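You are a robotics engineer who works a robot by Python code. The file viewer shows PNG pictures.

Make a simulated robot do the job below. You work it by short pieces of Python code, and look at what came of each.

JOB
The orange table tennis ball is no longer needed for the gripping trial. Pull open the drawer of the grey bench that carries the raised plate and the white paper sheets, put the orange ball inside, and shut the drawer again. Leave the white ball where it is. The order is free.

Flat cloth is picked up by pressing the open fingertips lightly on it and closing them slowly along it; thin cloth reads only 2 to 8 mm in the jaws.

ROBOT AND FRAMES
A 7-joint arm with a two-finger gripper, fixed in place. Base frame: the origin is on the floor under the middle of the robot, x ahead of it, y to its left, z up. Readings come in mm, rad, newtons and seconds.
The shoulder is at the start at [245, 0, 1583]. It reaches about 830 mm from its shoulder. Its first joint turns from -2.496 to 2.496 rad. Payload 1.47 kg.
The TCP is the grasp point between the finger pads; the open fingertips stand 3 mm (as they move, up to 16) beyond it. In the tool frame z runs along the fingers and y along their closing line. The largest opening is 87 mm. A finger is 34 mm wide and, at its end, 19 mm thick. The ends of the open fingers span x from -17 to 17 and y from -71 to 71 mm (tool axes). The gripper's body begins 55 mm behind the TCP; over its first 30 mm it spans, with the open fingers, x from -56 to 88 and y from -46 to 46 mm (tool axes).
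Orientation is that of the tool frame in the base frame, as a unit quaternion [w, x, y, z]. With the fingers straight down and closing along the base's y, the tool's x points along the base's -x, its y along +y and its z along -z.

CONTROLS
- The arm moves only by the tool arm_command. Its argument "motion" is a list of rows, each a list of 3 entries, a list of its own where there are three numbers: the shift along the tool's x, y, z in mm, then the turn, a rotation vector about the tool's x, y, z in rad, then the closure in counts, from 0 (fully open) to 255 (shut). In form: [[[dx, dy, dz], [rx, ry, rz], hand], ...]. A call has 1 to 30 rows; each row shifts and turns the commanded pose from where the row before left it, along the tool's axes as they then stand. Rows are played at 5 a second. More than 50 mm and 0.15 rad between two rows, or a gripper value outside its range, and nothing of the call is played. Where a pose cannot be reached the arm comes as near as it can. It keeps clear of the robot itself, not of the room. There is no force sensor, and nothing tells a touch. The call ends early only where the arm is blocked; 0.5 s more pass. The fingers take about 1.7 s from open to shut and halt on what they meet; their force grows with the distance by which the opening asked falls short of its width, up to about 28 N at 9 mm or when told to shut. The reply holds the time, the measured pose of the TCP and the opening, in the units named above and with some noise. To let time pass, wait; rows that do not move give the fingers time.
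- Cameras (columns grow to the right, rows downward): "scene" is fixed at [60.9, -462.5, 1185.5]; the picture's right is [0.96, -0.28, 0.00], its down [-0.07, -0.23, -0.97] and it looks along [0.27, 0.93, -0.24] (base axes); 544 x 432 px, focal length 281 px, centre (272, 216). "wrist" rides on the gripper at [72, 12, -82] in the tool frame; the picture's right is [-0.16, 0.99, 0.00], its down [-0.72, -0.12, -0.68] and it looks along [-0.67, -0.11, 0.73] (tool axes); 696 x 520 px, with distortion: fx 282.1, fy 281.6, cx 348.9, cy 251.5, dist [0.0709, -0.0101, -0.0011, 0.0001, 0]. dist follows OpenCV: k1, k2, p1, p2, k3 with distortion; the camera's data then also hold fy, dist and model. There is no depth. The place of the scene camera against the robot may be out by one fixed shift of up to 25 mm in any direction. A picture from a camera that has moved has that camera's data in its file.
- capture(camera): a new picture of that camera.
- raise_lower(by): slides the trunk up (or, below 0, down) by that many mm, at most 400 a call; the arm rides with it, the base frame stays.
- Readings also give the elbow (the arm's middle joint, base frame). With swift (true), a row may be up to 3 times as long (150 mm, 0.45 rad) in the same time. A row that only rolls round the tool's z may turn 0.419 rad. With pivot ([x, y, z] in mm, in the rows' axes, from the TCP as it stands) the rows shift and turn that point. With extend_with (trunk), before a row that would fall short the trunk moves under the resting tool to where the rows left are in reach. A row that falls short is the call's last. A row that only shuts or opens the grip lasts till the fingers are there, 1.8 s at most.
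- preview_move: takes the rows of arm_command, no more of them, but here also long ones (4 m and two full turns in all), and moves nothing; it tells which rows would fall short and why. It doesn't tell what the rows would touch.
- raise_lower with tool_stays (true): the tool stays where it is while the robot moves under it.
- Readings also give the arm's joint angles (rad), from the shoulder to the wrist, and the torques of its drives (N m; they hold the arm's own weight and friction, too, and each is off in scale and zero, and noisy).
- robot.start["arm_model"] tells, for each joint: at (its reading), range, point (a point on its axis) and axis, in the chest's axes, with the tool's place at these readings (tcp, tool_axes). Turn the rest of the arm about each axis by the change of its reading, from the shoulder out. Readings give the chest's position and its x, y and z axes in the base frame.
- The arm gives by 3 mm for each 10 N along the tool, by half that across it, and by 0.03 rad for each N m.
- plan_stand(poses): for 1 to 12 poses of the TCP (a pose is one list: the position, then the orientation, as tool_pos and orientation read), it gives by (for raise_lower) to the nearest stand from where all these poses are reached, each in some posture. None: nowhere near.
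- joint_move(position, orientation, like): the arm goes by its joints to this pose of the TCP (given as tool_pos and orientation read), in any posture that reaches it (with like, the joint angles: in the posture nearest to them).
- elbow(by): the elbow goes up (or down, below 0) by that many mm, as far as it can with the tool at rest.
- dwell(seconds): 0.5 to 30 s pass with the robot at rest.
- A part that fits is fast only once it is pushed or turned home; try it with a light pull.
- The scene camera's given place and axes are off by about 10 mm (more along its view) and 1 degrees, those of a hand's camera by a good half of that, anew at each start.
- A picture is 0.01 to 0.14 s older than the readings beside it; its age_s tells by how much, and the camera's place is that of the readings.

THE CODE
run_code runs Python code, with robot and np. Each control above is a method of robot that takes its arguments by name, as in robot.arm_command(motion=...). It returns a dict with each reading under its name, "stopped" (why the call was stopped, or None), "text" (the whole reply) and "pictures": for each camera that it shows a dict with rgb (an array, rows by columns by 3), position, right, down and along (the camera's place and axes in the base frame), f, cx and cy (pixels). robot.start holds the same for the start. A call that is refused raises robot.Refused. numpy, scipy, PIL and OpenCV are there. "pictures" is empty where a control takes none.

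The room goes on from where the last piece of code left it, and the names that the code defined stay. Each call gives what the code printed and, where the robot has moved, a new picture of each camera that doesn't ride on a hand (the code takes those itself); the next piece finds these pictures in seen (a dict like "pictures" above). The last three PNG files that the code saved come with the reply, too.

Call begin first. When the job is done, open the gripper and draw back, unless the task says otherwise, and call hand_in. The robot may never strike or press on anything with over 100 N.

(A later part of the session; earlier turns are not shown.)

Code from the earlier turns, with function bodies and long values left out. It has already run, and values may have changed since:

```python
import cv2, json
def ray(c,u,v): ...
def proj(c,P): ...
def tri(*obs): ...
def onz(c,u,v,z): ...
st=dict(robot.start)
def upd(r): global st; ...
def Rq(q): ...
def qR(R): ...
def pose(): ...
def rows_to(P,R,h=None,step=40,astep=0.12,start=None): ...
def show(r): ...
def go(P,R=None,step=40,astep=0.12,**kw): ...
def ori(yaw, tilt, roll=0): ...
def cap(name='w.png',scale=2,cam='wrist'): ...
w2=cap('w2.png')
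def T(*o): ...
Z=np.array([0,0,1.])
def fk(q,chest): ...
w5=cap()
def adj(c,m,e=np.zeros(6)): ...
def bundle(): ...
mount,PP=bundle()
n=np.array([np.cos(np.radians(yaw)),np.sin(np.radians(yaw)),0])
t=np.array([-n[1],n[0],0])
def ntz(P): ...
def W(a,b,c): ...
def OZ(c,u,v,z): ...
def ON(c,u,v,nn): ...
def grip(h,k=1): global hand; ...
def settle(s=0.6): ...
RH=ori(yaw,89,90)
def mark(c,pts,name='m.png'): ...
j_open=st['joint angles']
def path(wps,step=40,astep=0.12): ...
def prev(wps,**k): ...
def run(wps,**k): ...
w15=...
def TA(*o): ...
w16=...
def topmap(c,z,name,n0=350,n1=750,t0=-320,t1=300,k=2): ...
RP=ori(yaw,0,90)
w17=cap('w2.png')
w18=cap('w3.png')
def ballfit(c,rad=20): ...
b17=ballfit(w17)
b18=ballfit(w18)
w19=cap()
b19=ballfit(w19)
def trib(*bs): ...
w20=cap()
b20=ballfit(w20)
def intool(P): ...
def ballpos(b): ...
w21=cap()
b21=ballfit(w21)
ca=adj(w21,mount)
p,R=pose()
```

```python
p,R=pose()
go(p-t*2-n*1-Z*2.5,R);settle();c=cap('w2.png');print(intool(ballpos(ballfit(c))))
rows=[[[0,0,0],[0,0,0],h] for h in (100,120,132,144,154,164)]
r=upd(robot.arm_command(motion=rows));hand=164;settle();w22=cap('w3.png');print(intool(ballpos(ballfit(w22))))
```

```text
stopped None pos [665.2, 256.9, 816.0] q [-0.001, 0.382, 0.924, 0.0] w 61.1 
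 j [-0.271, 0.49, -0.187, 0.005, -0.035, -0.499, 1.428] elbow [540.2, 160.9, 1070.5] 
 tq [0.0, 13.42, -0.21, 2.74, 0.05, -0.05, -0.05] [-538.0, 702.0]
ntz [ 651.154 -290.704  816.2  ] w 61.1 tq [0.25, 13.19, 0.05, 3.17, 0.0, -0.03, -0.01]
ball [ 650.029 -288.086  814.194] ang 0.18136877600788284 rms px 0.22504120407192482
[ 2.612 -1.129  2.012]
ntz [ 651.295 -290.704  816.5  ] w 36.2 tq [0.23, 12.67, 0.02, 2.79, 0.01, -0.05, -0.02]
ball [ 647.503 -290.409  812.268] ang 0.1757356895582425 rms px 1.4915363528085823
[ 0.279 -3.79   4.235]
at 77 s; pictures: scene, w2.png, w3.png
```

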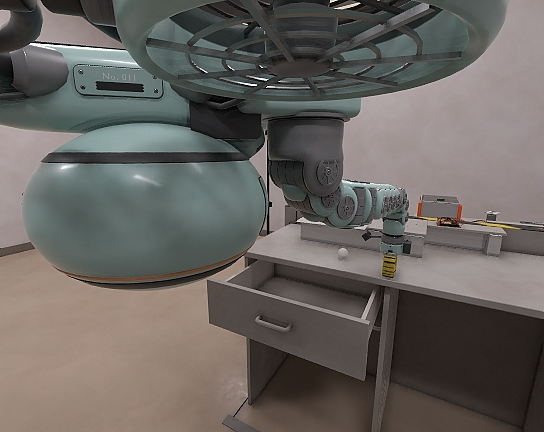

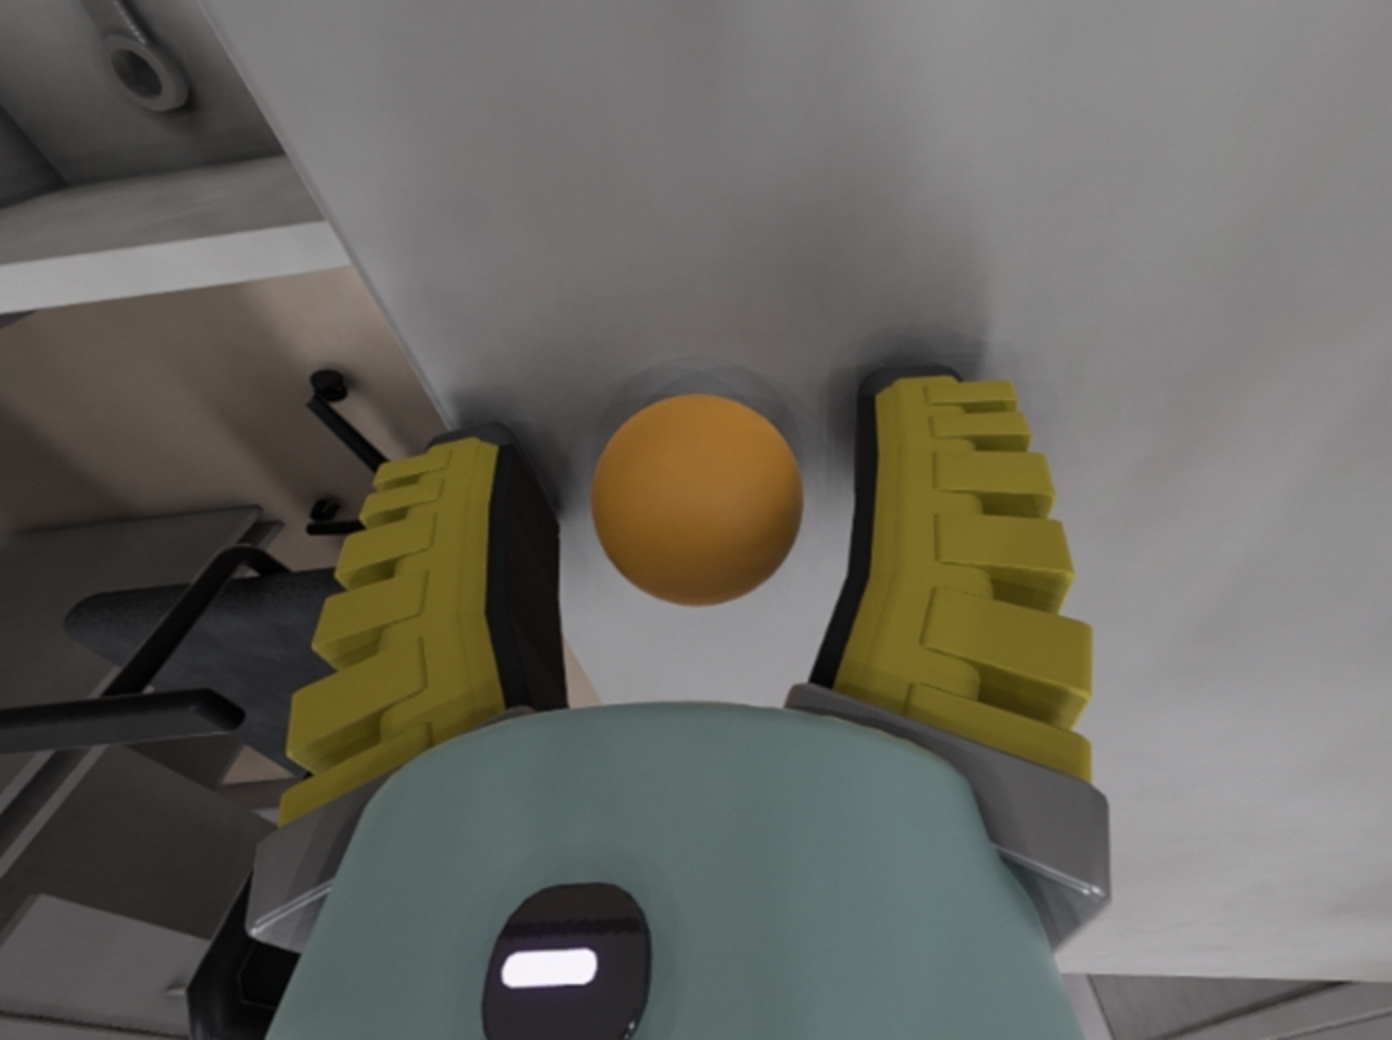

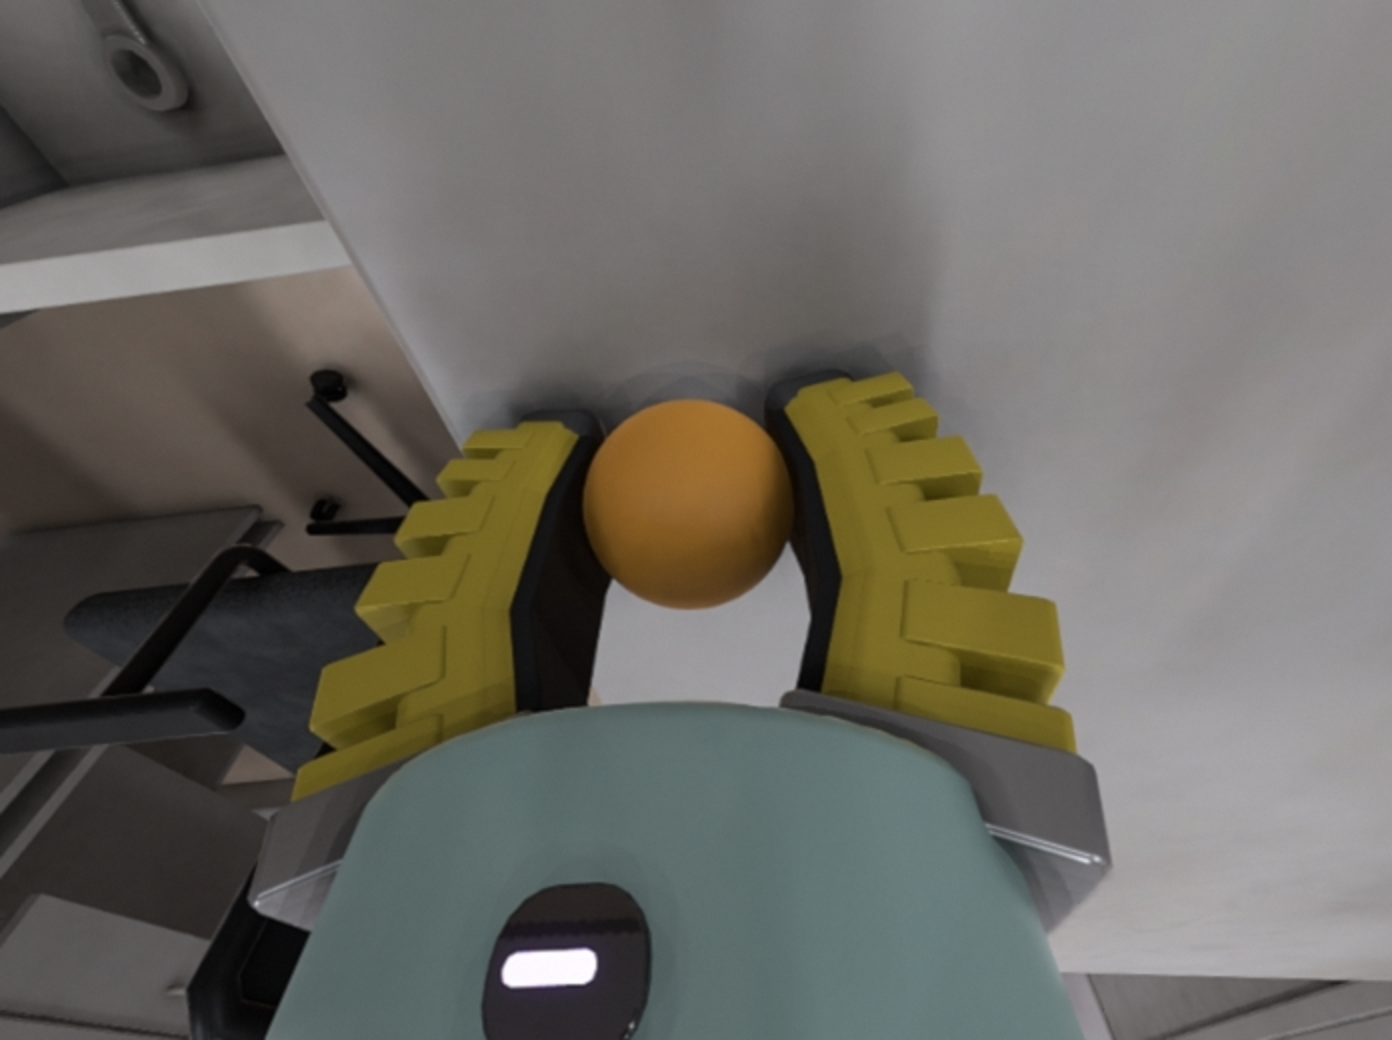

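```python
p,R=pose();go(p+Z*60,R,step=12);settle();w23=cap()
for z in (800,850,900): print(z,end=' ');prev([(W(510,-140,880),RP),(W(510,-140,z),RP)])
for z in (635,680,720): print(z,end=' ');prev([(W(510,-140,880),RP),(W(510,-140,z),RP)])
```

```text
stopped None pos [663.8, 254.9, 873.9] q [-0.001, 0.382, 0.924, 0.0] w 36.2 
 j [-0.091, 0.538, -0.309, 0.007, 0.026, -0.545, 1.492] elbow [542.0, 150.8, 1113.9] 
 tq [-0.27, 11.28, 0.7, 2.8, 0.1, -0.05, -0.07] [-538.0, 702.0]
ntz [ 648.679 -290.766  873.4  ] w 36.2 tq [0.31, 12.1, 0.53, 2.8, 0.0, -0.03, 0.0]
800 8 would fall short: row 2, 3, 4, 5, 6 (row 2: joint 2, 3 at its end (1 is at the shoulder); short by 3.0 mm and 0.0 rad; another posture of the arm reaches the last pose; with extend_with the robot looks for a place from which the rows are in reach)
850 7 would fall short: row 2, 3, 4, 5, 6 (row 2: joint 2, 3 at its end (1 is at the shoulder); short by 3.0 mm and 0.0 rad; the last pose is in reach with the trunk moved by 50.0 mm; with extend_with the robot looks for a place from which the rows are in reach)
900 7 would fall short: row 2, 3, 4, 5, 6 (row 2: joint 2, 3 at its end (1 is at the shoulder); short by 3.0 mm and 0.0 rad; the last pose is in reach with the trunk moved by 100.0 mm; with extend_with the robot looks for a place from which the rows are in reach)
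635 13 would fall short: row 2, 3, 4, 5, 6, 13 (row 2: joint 2, 3 at its end (1 is at the shoulder); short by 3.0 mm and 0.0 rad; another posture of the arm reaches the last pose; with extend_with the robot looks for a place from which the rows are in reach)
680 11 would fall short: row 2, 3, 4, 5, 6 (row 2: joint 2, 3 at its end (1 is at the shoulder); short by 3.0 mm and 0.0 rad; another posture of the arm reaches the last pose; with extend_with the robot looks for a place from which the rows are in reach)
720 10 would fall short: row 2, 3, 4, 5, 6 (row 2: joint 2, 3 at its end (1 is at the shoulder); short by 3.0 mm and 0.0 rad; another posture of the arm reaches the last pose; with extend_with the robot looks for a place from which the rows are in reach)
at 79 s; pictures: scene, w.png
```

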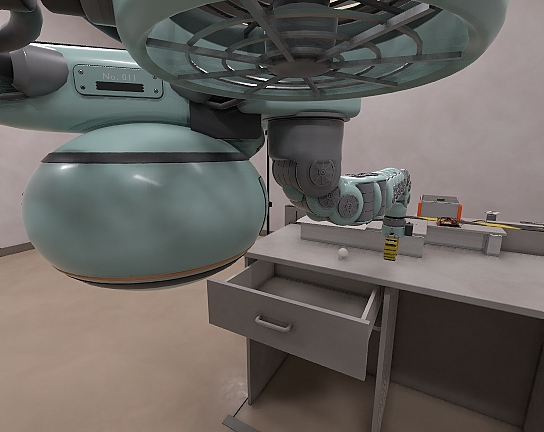

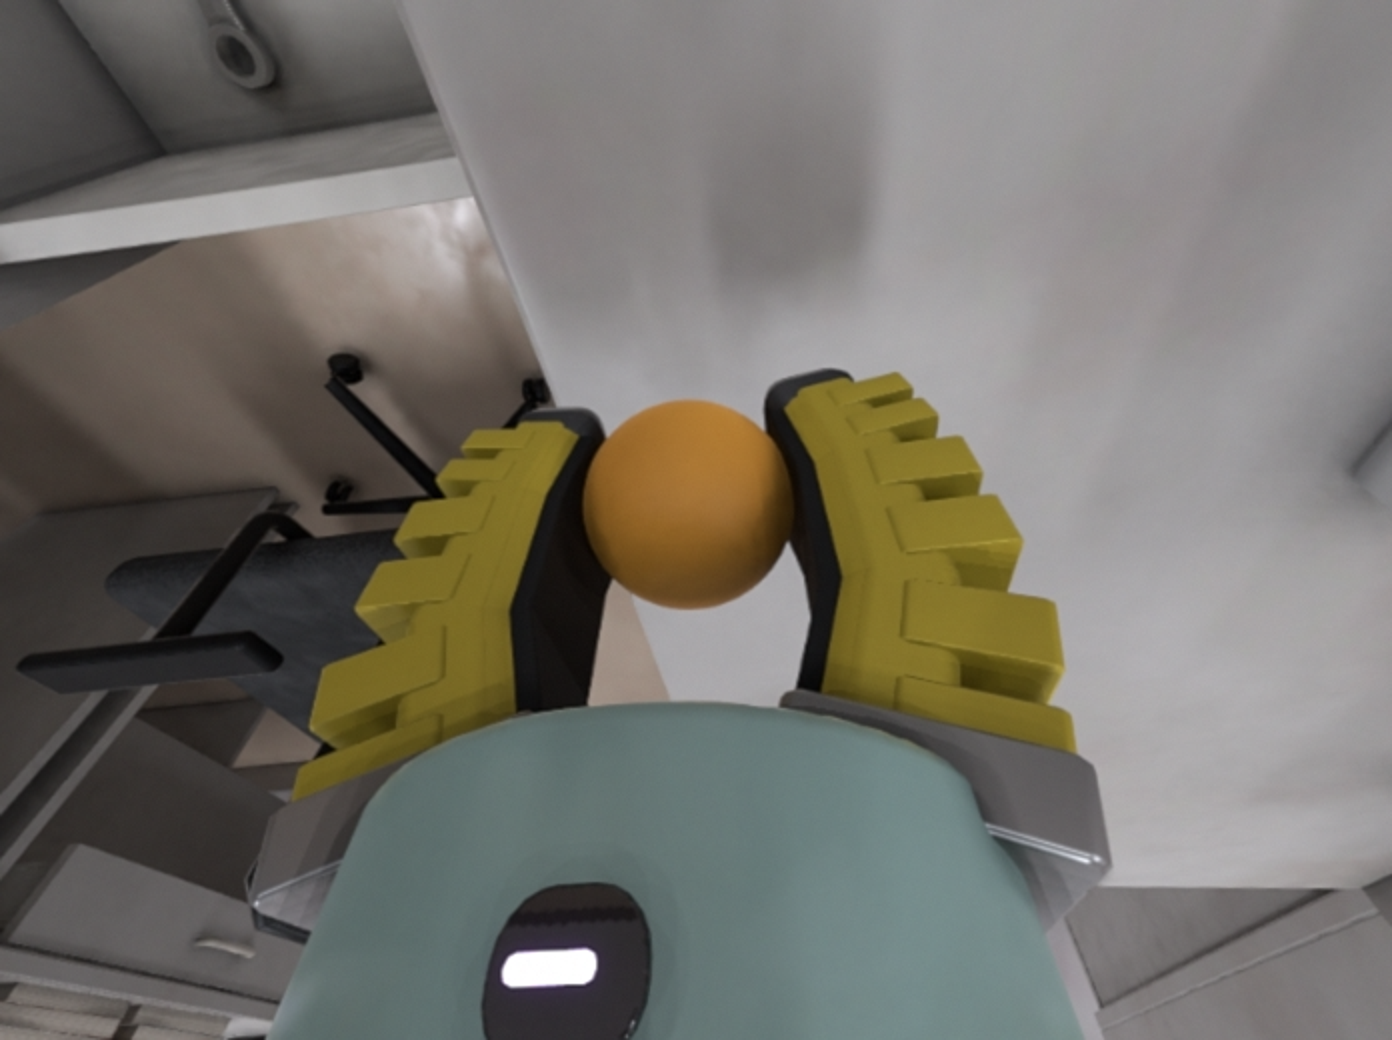

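```python
r=upd(robot.raise_lower(by=215));settle()
wps=[(W(510,-140,870),RP)]
if prev(wps,step=25): run(wps,step=25);w24=cap()
```

```text
ntz [ 650.166 -290.134 1089.6  ] w 36.2 tq [0.23, 12.08, 0.57, 2.91, 0.0, -0.12, -0.01]
13 every row is in reach
stopped None pos [459.5, 260.7, 871.5] q [0.001, 0.381, 0.925, 0.0] w 36.2 
 j [-0.182, 0.508, -0.517, -0.279, -0.098, -0.145, 2.084] elbow [441.1, 201.8, 1231.0] 
 tq [-0.11, 7.81, 0.0, 0.79, -0.09, -0.12, 0.02] [-753.0, 487.0]
ntz [ 508.482 -142.207  871.4  ] w 36.2 tq [0.26, 7.45, 0.08, 0.99, 0.02, -0.03, -0.03]
at 87 s; pictures: scene, w.png
```

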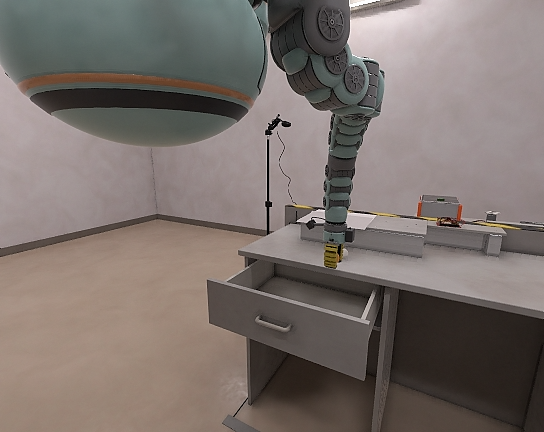

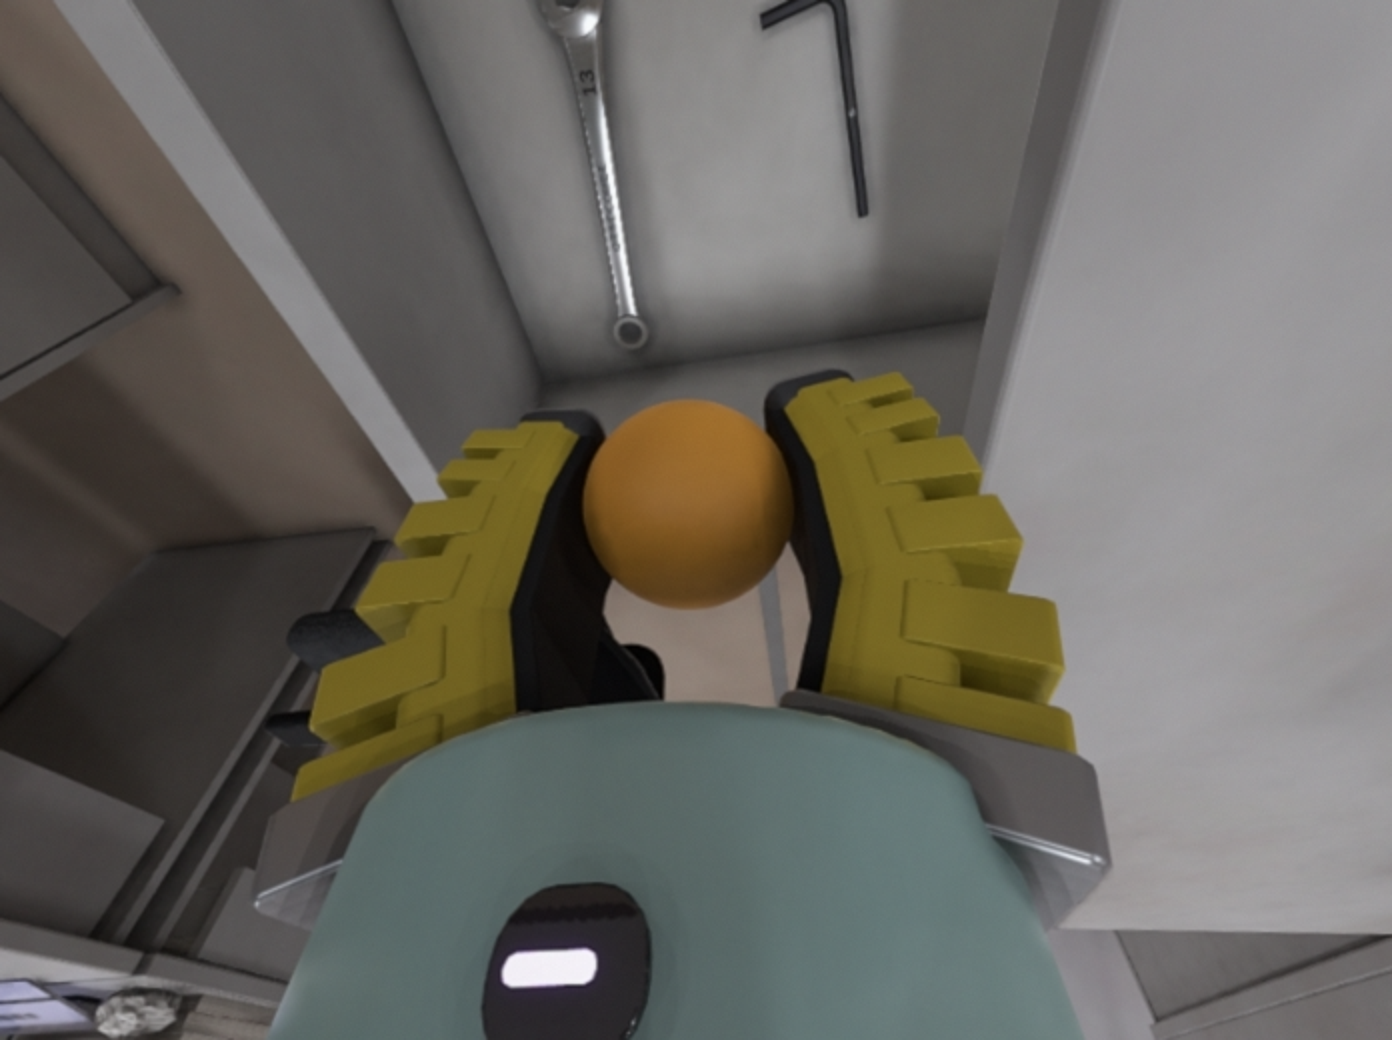

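```python
TA((w15,630,399),(w16,752,267),(w24,863,215));TA((w15,735,321),(w16,888,158),(w24,762,21));TA((w15,497,206),(w16,641,5),(w24,630,331))
print('edge',OZ(w24,1050,250,795),OZ(w19,500,320,795),'front',OZ(w24,300,310,769),OZ(w24,255,310,769))
go(W(515,-145,871),RP);settle()
r=upd(robot.raise_lower(by=-130));settle();w25=cap()
```

```text
[ 589.674 -175.974  622.593] [0.2, 1.5, 1.5]
[542.472 -92.026 620.759] [0.4, 1.6, 1.7]
[ 453.43  -218.768  625.93 ] [1.2, 4.0, 3.2]
edge [ 599.829 -134.58   795.   ] [ 596.54  -276.504  795.   ] front [ 375.534 -128.245  769.   ] [ 361.449 -126.443  769.   ]
stopped None pos [464.6, 263.3, 871.0] q [0.0, 0.379, 0.925, 0.0] w 36.2 
 j [-0.161, 0.49, -0.501, -0.257, -0.173, -0.166, 2.093] elbow [449.1, 200.2, 1225.5] 
 tq [0.5, 7.83, -0.13, 1.71, 0.06, -0.06, 0.03] [-753.0, 487.0]
ntz [ 516.397 -143.649  870.9  ] w 36.2 tq [0.17, 7.56, -0.31, 1.16, 0.0, -0.03, -0.01]
ntz [ 515.403 -144.636  741.3  ] w 36.2 tq [0.24, 7.57, -0.18, 1.1, -0.04, 0.03, -0.01]
at 91 s; pictures: scene, w.png
```

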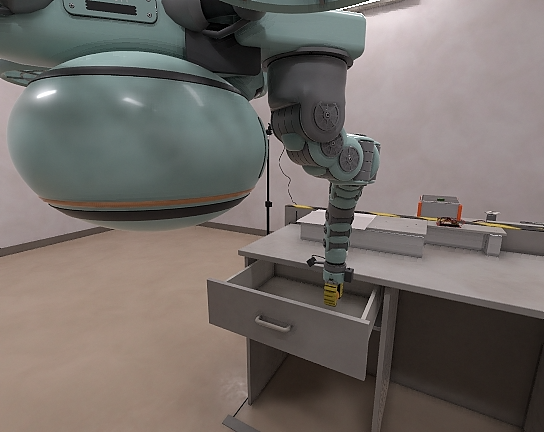

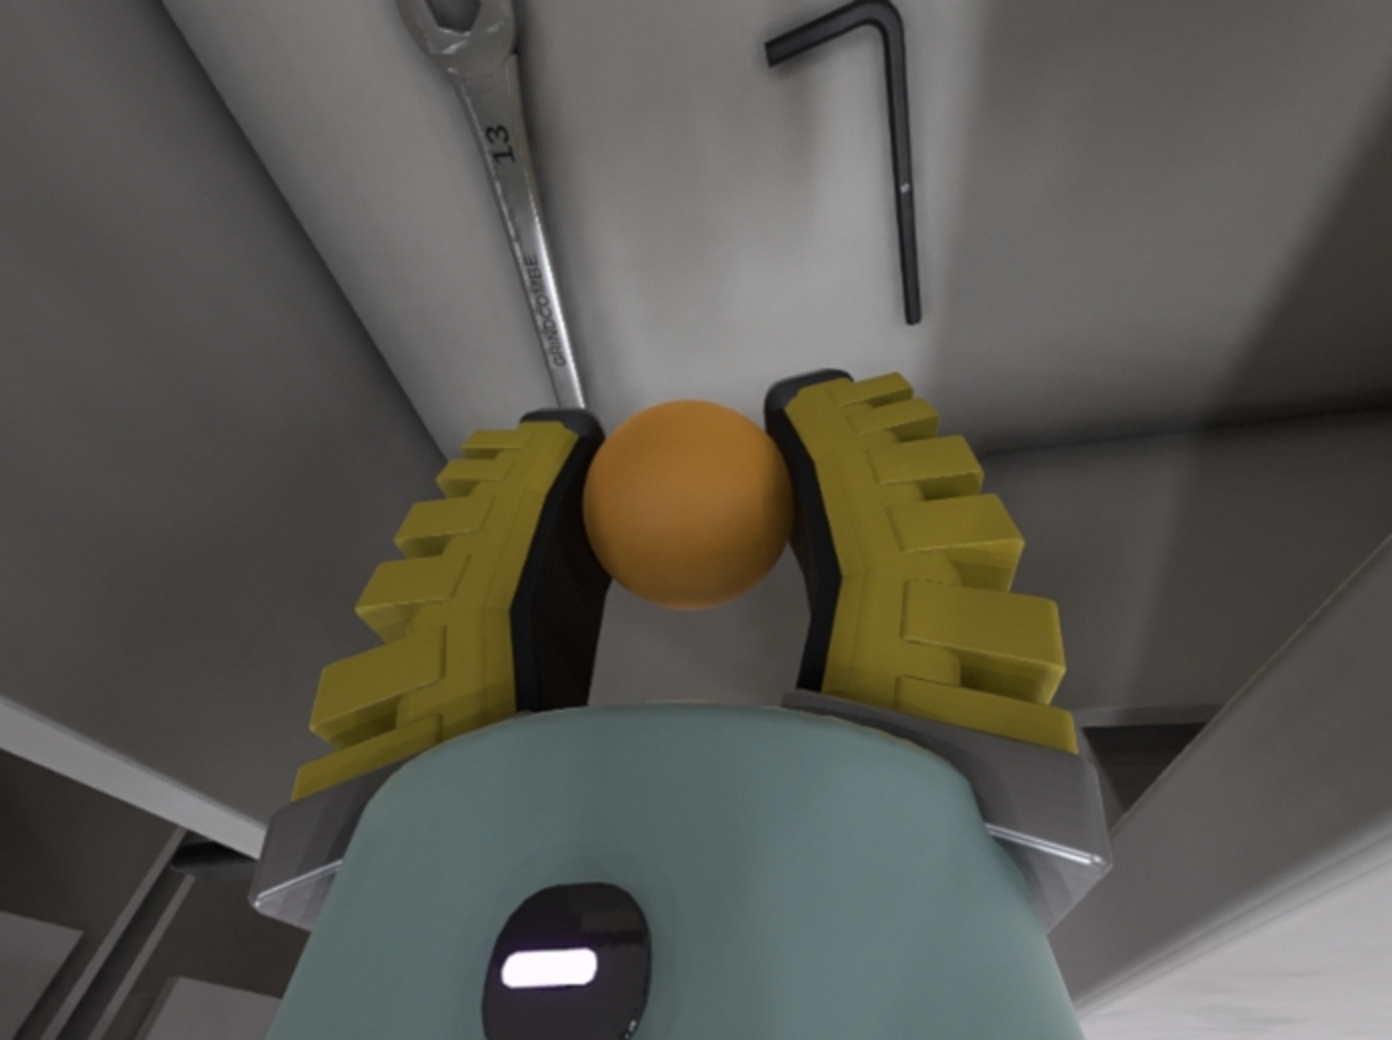

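```python
r=upd(robot.raise_lower(by=-75));settle();w26=cap()
TA((w24,863,215),(w25,913,321));TA((w24,762,21),(w25,768,55));TA((w24,587,83),(w25,500,144));TA((w15,630,399),(w16,752,267),(w24,863,215),(w25,913,321));TA((w15,704,191),(w24,587,83),(w25,500,144))
```

```text
ntz [ 515.758 -144.425  667.7  ] w 36.2 tq [0.18, 7.47, -0.16, 1.13, -0.02, -0.04, 0.0]
[ 588.224 -174.589  623.872] [0.2, 0.2]
[540.713 -90.498 626.408] [0.0, 0.0]
[459.704 -99.177 621.8  ] [0.0, 0.0]
[ 589.629 -175.945  622.086] [0.4, 1.7, 1.3, 0.7]
[461.295 -99.355 627.367] [1.8, 1.0, 1.0]
at 93 s; pictures: scene, w.png
```

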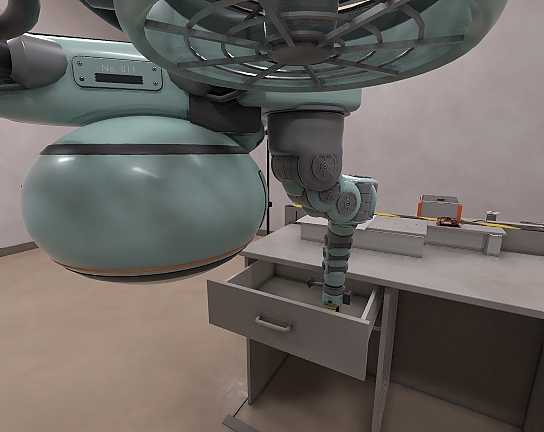

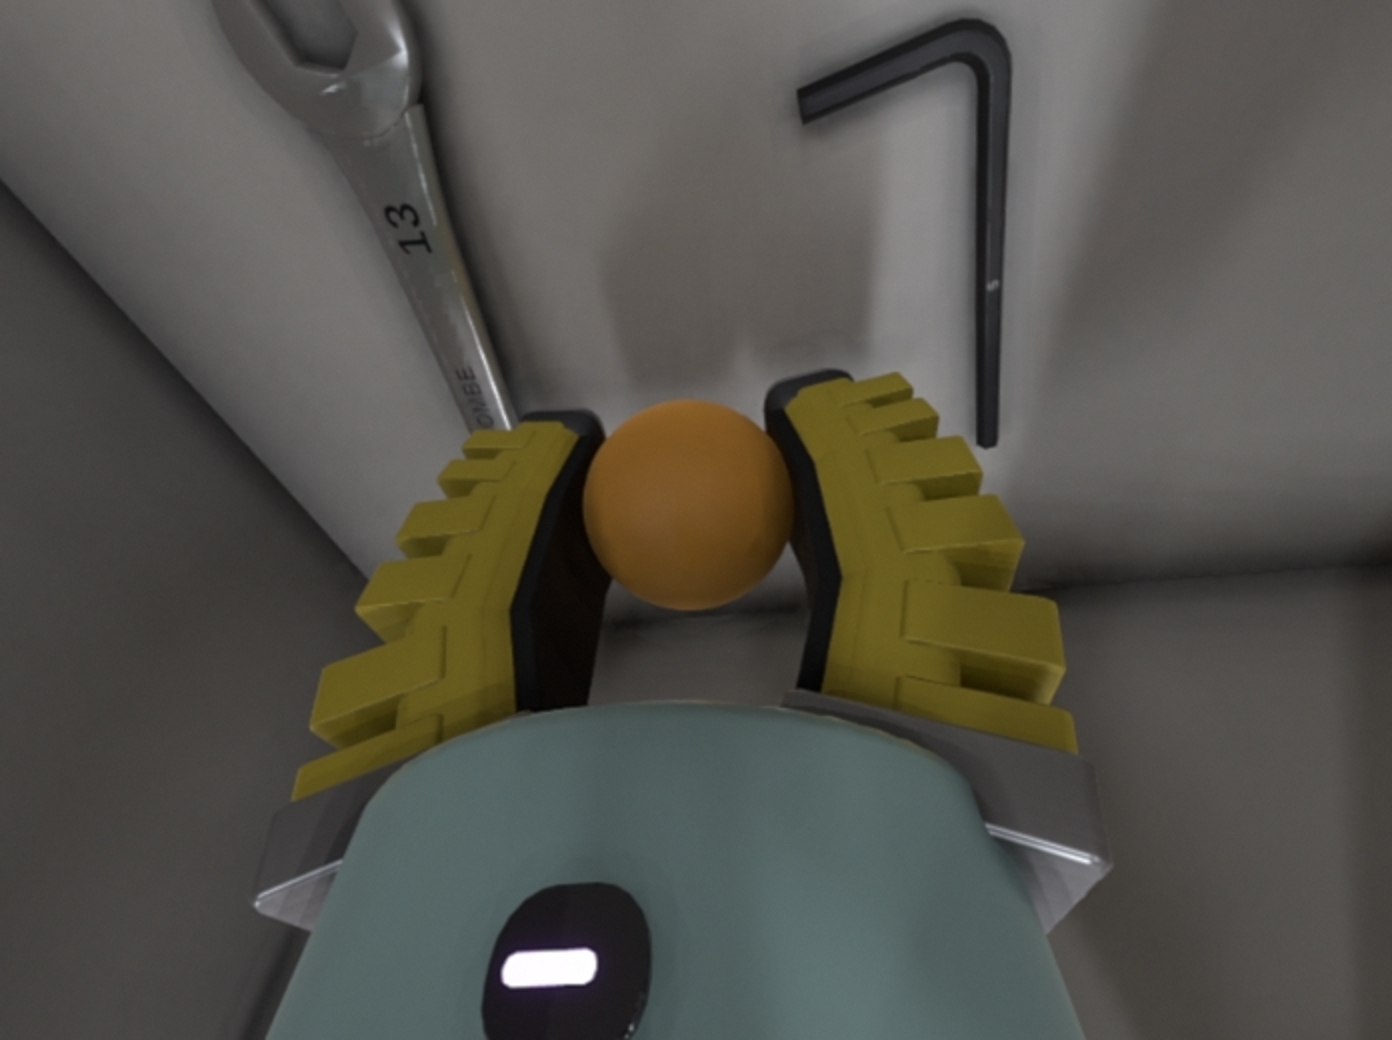

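```python
TA((w24,863,215),(w25,913,321),(w26,987,444));TA((w24,762,21),(w25,768,55),(w26,801,107));TA((w24,587,83),(w25,500,144),(w26,408,230));TA((w24,852,113),(w25,905,188),(w26,993,285))
TA((w25,913,321),(w26,987,444));TA((w25,500,144),(w26,408,230));TA((w25,905,188),(w26,993,285))
print(OZ(w26,977,200,622),OZ(w26,1008,200,622))
```

```text
[ 588.843 -175.481  621.576] [0.3, 0.3, 0.2]
[541.196 -91.    620.53 ] [0.1, 0.2, 0.2]
[459.391 -99.401 620.354] [0.1, 0.1, 0.1]
[ 580.964 -129.529  623.168] [0.3, 0.3, 0.3]
[ 589.558 -176.484  620.142] [0.0, 0.0]
[458.941 -99.662 619.339] [0.1, 0.1]
[ 581.817 -130.288  621.219] [0.2, 0.2]
[ 575.022 -111.72   622.   ] [ 580.944 -112.836  622.   ]
at 93 s; pictures: none, as the robot has not moved
```

```python
go(W(519,-145,650),RP,step=6);settle()
p,R=pose();go(W(519,-145,641),RP,step=3);settle();w27=cap()
```

```text
stopped None pos [466.9, 265.8, 649.2] q [0.0, 0.38, 0.925, 0.001] w 36.2 
 j [-0.133, 0.419, -0.445, -0.201, -0.435, -0.204, 2.14] elbow [448.1, 184.6, 996.3] 
 tq [-0.02, 7.86, -1.69, 1.87, -0.01, -0.09, 0.03] [-548.0, 692.0]
ntz [ 517.88  -144.008  649.4  ] w 36.2 tq [0.23, 7.66, -1.58, 1.29, 0.01, -0.03, -0.02]
stopped None pos [468.9, 265.6, 640.6] q [0.0, 0.38, 0.925, 0.0] w 36.2 
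 j [-0.154, 0.401, -0.415, -0.185, -0.464, -0.209, 2.115] elbow [452.3, 183.0, 987.3] 
 tq [0.13, 7.75, -1.93, 1.44, 0.0, -0.06, 0.0] [-561.0, 679.0]
ntz [ 519.007 -145.426  640.7  ] w 36.2 tq [0.24, 7.83, -1.76, 1.31, 0.0, -0.04, -0.01]
at 96 s; pictures: scene, w.png
```

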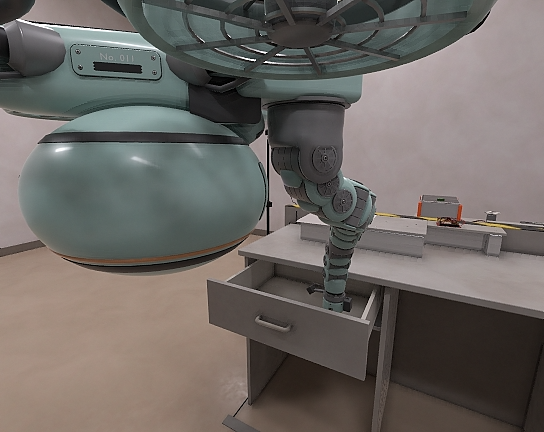

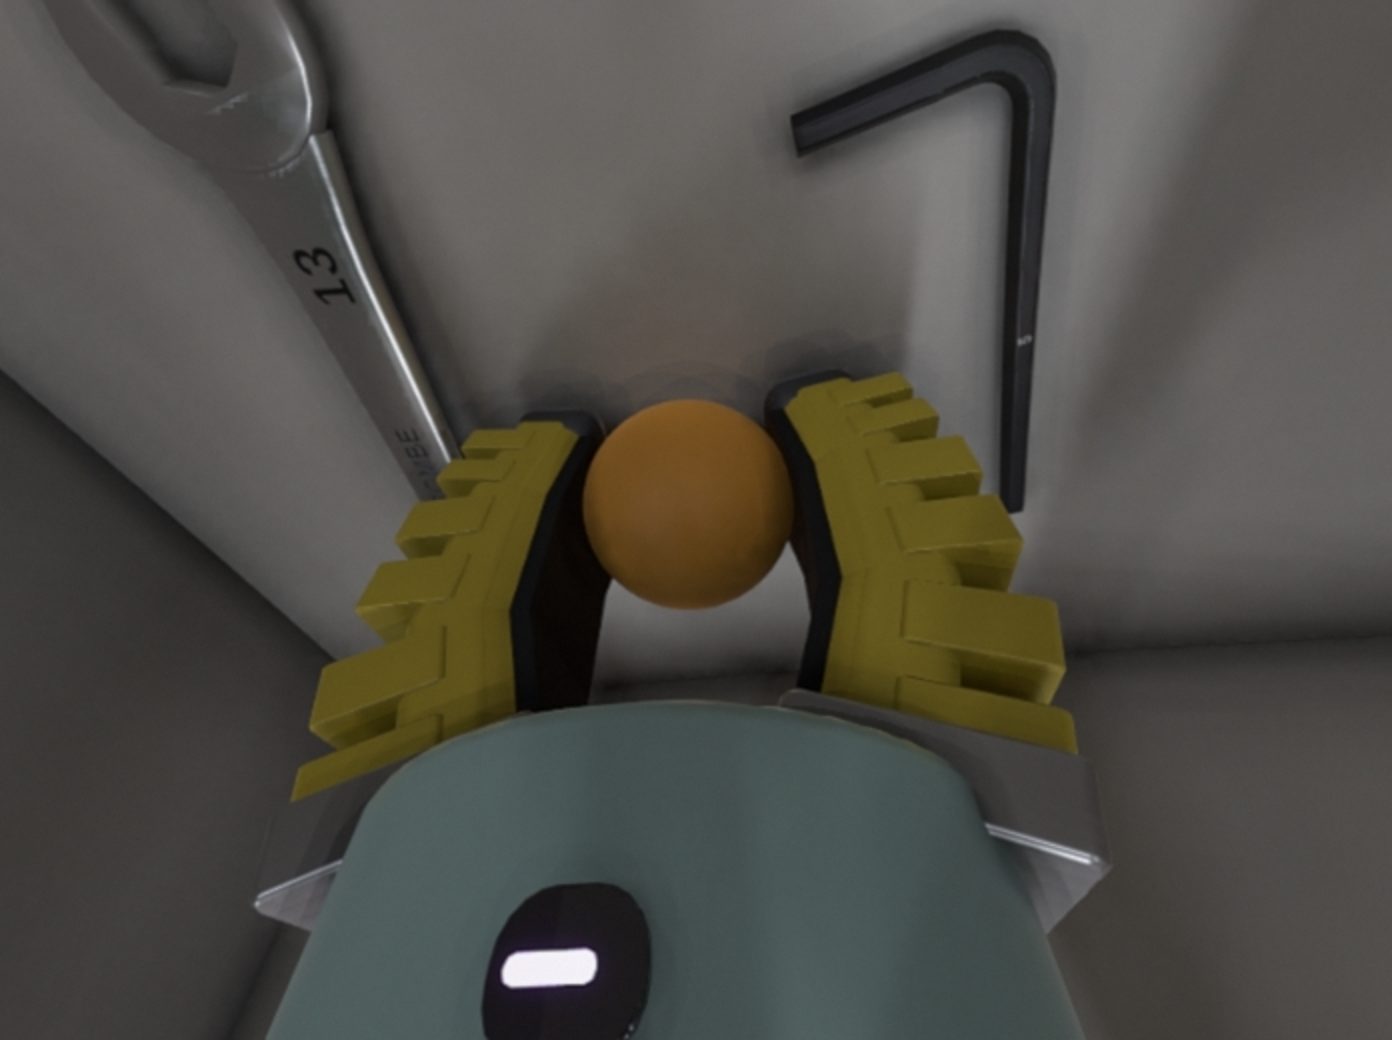

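```python
p,R=pose();go(p-Z*1.5,R);settle()
r=upd(robot.arm_command(motion=[[[0,0,0],[0,0,0],h] for h in (150,138,124,112)]));hand=112;settle(1.5);w28=cap()
```

```text
stopped None pos [468.6, 265.5, 639.8] q [0.0, 0.38, 0.925, 0.0] w 36.2 
 j [-0.155, 0.4, -0.414, -0.183, -0.468, -0.211, 2.114] elbow [450.8, 183.2, 986.4] 
 tq [-0.03, 8.14, -1.97, 1.39, -0.1, -0.03, 0.03] [-561.0, 679.0]
ntz [ 518.936 -145.496  640.1  ] w 36.2 tq [0.25, 7.36, -1.76, 1.26, -0.01, -0.04, -0.02]
ntz [ 518.723 -145.849  640.   ] w 50.3 tq [0.24, 7.84, -1.83, 1.31, -0.02, -0.04, -0.01]
at 100 s; pictures: scene, w.png
```

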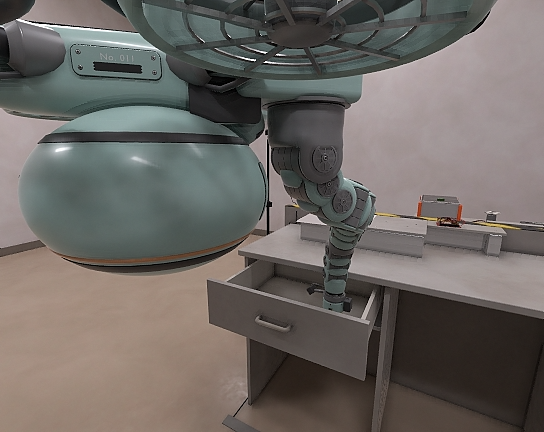

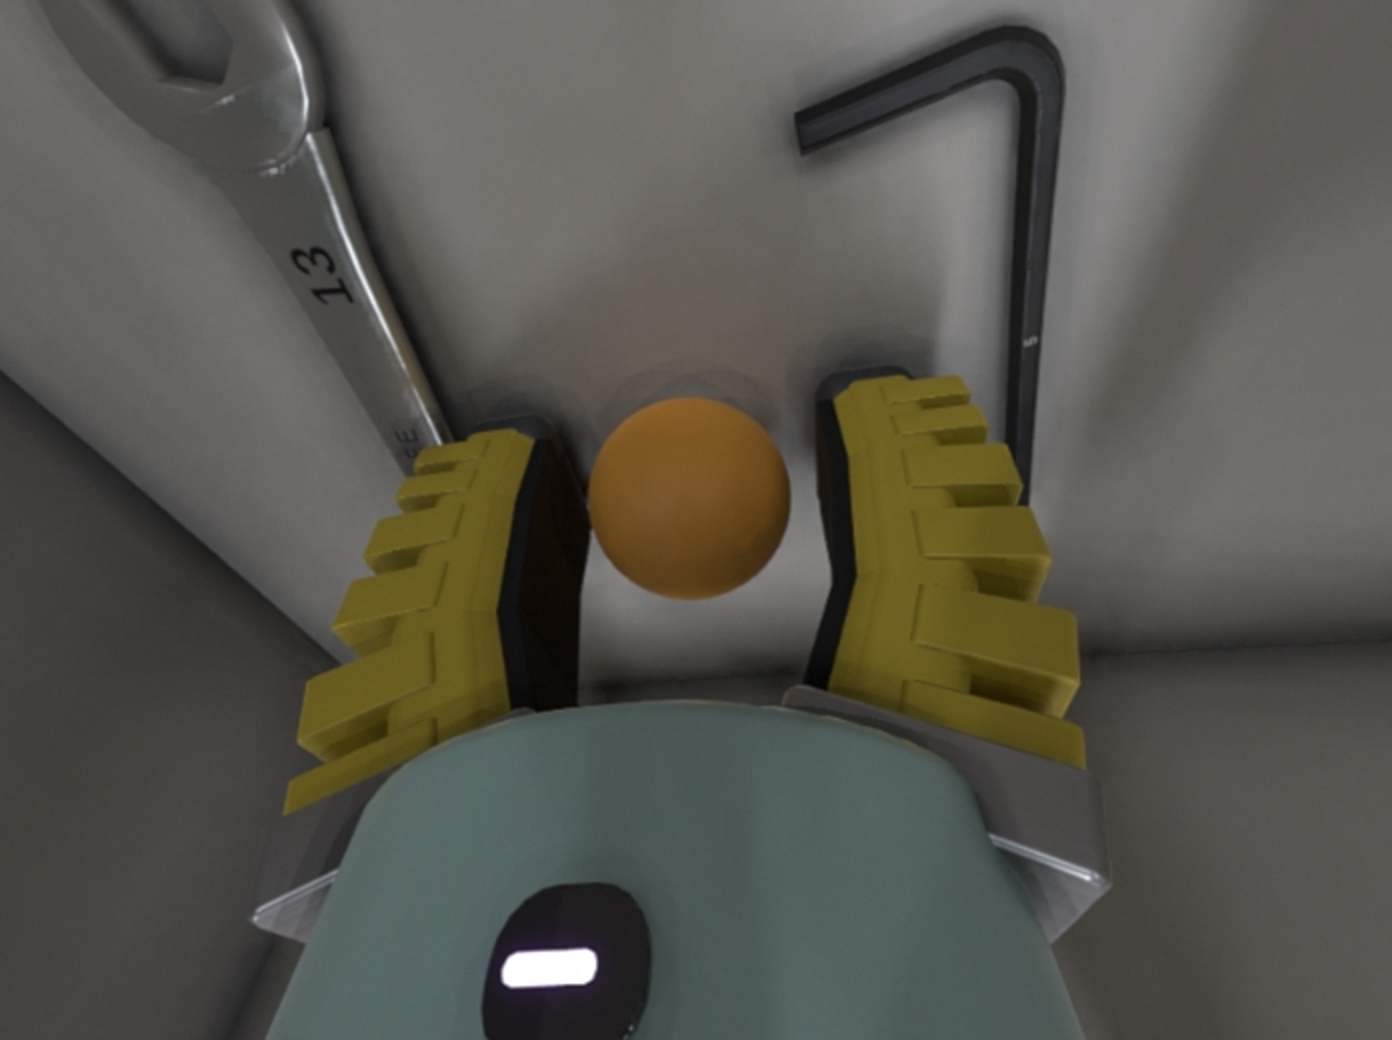

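```python
r=upd(robot.raise_lower(by=60));settle();cap('w2.png')
r=upd(robot.raise_lower(by=200));settle();show(st);w29=cap('w3.png')
```

```text
ntz [ 518.792 -146.203  699.6  ] w 50.3 tq [0.22, 7.61, -1.79, 1.25, 0.0, -0.05, -0.02]
ntz [ 519.637 -147.196  898.9  ] w 50.3 tq [0.22, 7.82, -1.79, 1.29, 0.0, -0.04, -0.01]
stopped None pos [470.6, 265.0, 898.9] q [0.001, 0.381, 0.925, -0.004] w 50.3 
 j [-0.154, 0.4, -0.414, -0.18, -0.464, -0.216, 2.108] elbow [449.4, 181.8, 1245.1] 
 tq [0.22, 7.82, -1.79, 1.29, 0.0, -0.04, -0.01] [-821.0, 419.0]
at 106 s; pictures: scene, w2.png, w3.png
```

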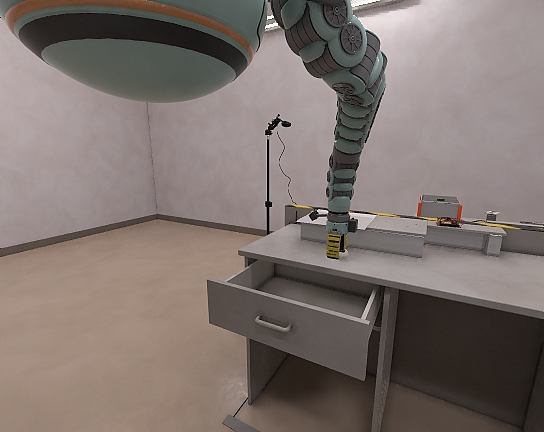

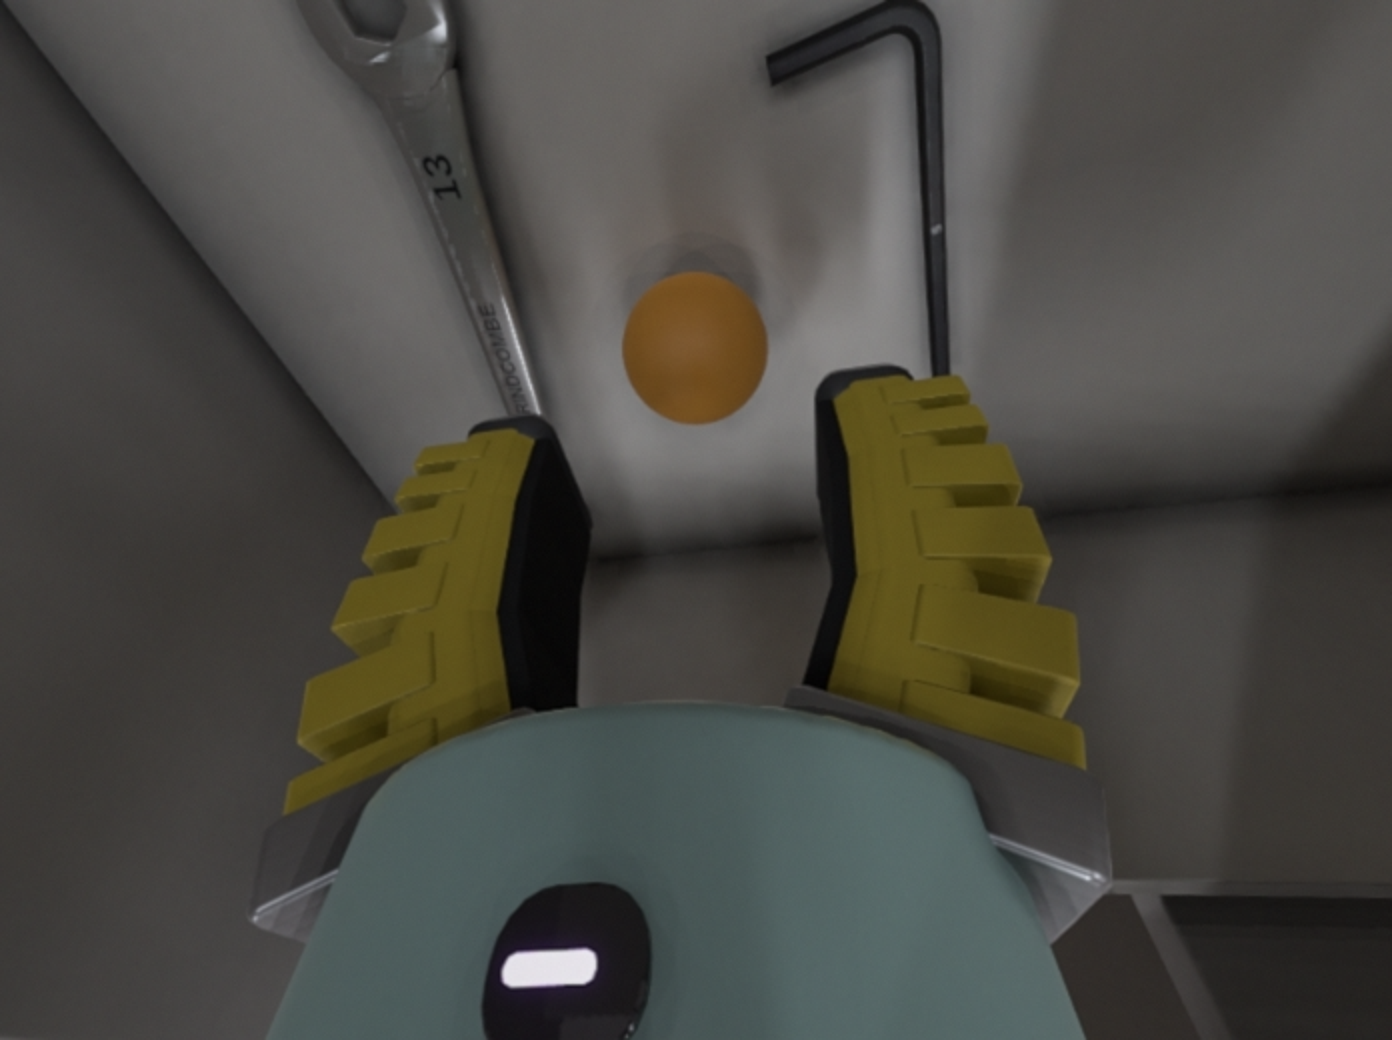

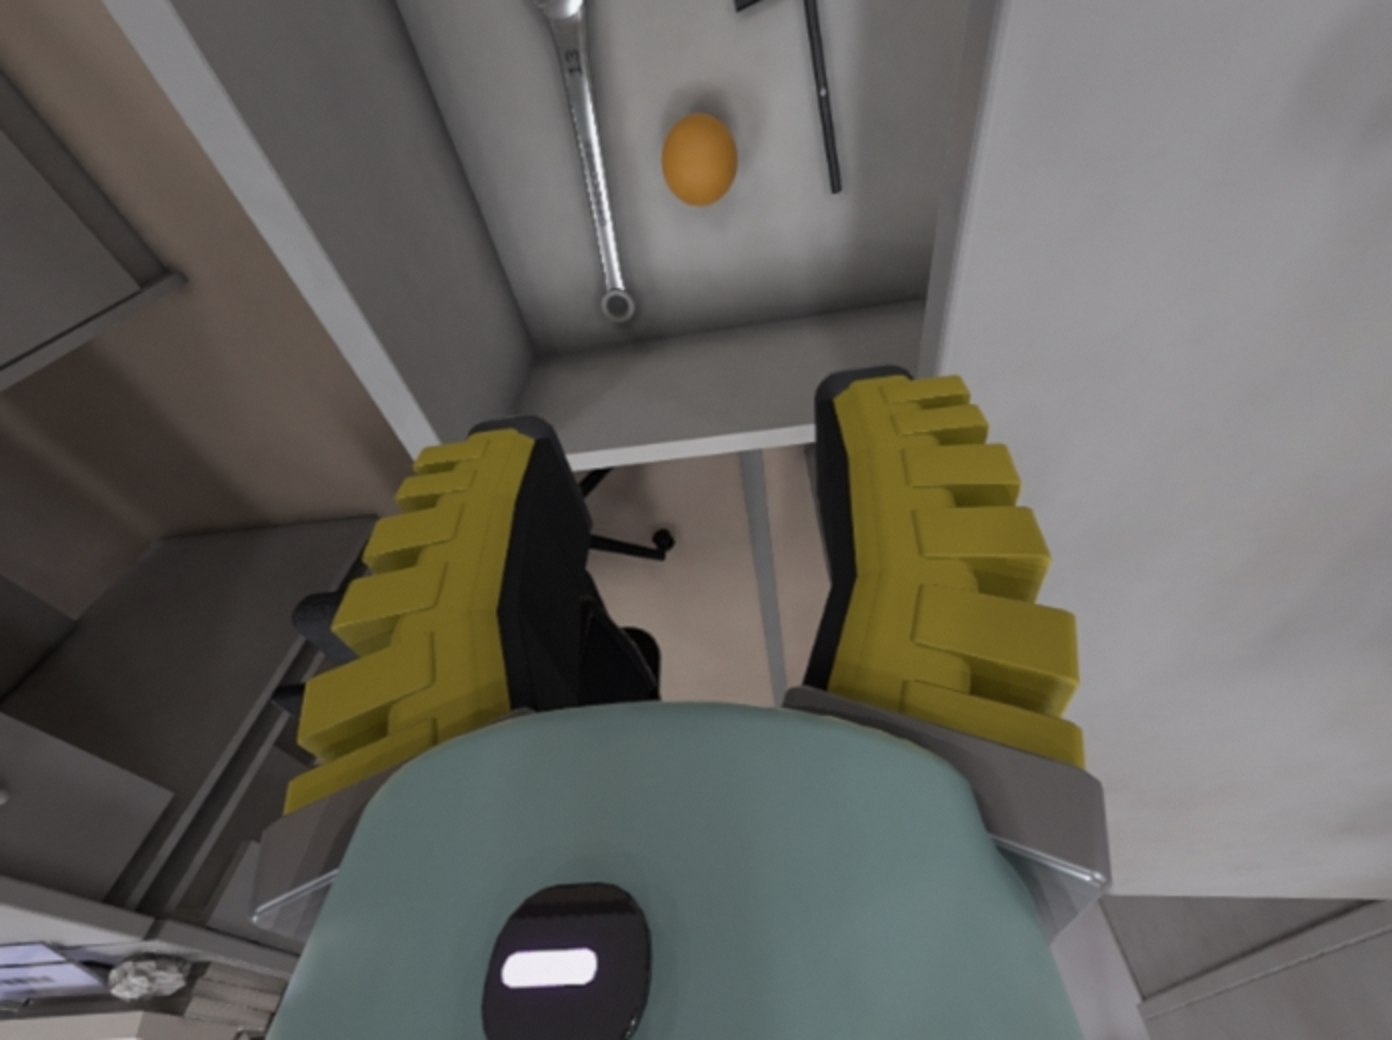

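```python
r=upd(robot.raise_lower(by=120));settle();grip(125)
off=-403-st['trunk travel left (down, up)'][0];print(off)
try:
    r=upd(robot.joint_move(position=[float(x) for x in W(306,-12,695+off)],orientation=qR(RH),like=j_open));show(r);settle()
except robot.Refused as e: print('refused',e)
```

```text
ntz [ 519.645 -145.075 1018.9  ] w 50.3 tq [0.24, 7.89, -1.99, 1.25, 0.0, -0.05, -0.01]
stopped None pos [469.0, 266.5, 1018.7] q [0.001, 0.381, 0.925, -0.004] w 46.0 
 j [-0.162, 0.396, -0.405, -0.176, -0.469, -0.216, 2.101] elbow [447.9, 184.7, 1364.5] 
 tq [0.25, 7.86, -1.79, 0.97, 0.01, -0.06, 0.0] [-941.0, 299.0]
538.0
stopped None pos [223.4, 208.8, 1234.8] q [0.267, 0.271, 0.66, 0.648] w 46.0 
 j [-2.171, -0.157, -0.567, 0.417, 0.372, 0.435, 0.438] elbow [121.5, -84.4, 1302.4] 
 tq [0.39, 3.6, -1.32, 2.24, -1.86, 0.42, -0.03] [-941.0, 299.0]
ntz [ 305.786  -11.462 1234.9  ] w 46.0 tq [0.26, 2.73, -1.54, 2.21, -1.76, 0.43, 0.01]
at 117 s; pictures: scene
```

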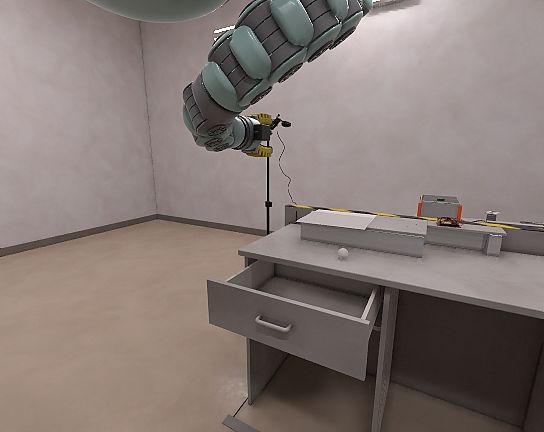

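```python
p,R=pose()
if prev([(p-n*8,R)]): run([(p-n*8,R)])
r=upd(robot.raise_lower(by=-400));settle();cap('w2.png')
r=upd(robot.raise_lower(by=float(695-pose()[0][2])));settle();show(st);w30=cap('w3.png')
mark(w30,[W(601-254,a,693) for a in (-55,-30,-12,10,32)],'w3.png')
```

```text
1 every row is in reach
stopped None pos [218.7, 204.0, 1232.4] q [0.267, 0.271, 0.659, 0.649] w 46.0 
 j [-2.183, -0.157, -0.572, 0.41, 0.365, 0.447, 0.447] elbow [121.1, -86.9, 1303.3] 
 tq [0.21, 2.96, -1.87, 1.67, -1.85, 0.44, 0.03] [-941.0, 299.0]
ntz [ 298.785  -11.367 1232.3  ] w 46.0 tq [0.31, 3.05, -1.43, 1.92, -1.77, 0.42, 0.0]
ntz [297.795 -11.646 832.4  ] w 46.0 tq [0.26, 3.11, -1.51, 1.94, -1.8, 0.34, 0.02]
ntz [298.149 -11.294 696.2  ] w 46.0 tq [0.29, 3.05, -1.39, 2.01, -1.8, 0.47, 0.01]
stopped None pos [218.1, 203.6, 696.2] q [0.268, 0.271, 0.659, 0.648] w 46.0 
 j [-2.197, -0.154, -0.56, 0.408, 0.396, 0.452, 0.433] elbow [122.3, -87.3, 765.4] 
 tq [0.29, 3.05, -1.39, 2.01, -1.8, 0.47, 0.01] [-404.0, 836.0]
at 127 s; pictures: scene, w2.png, w3.png
```

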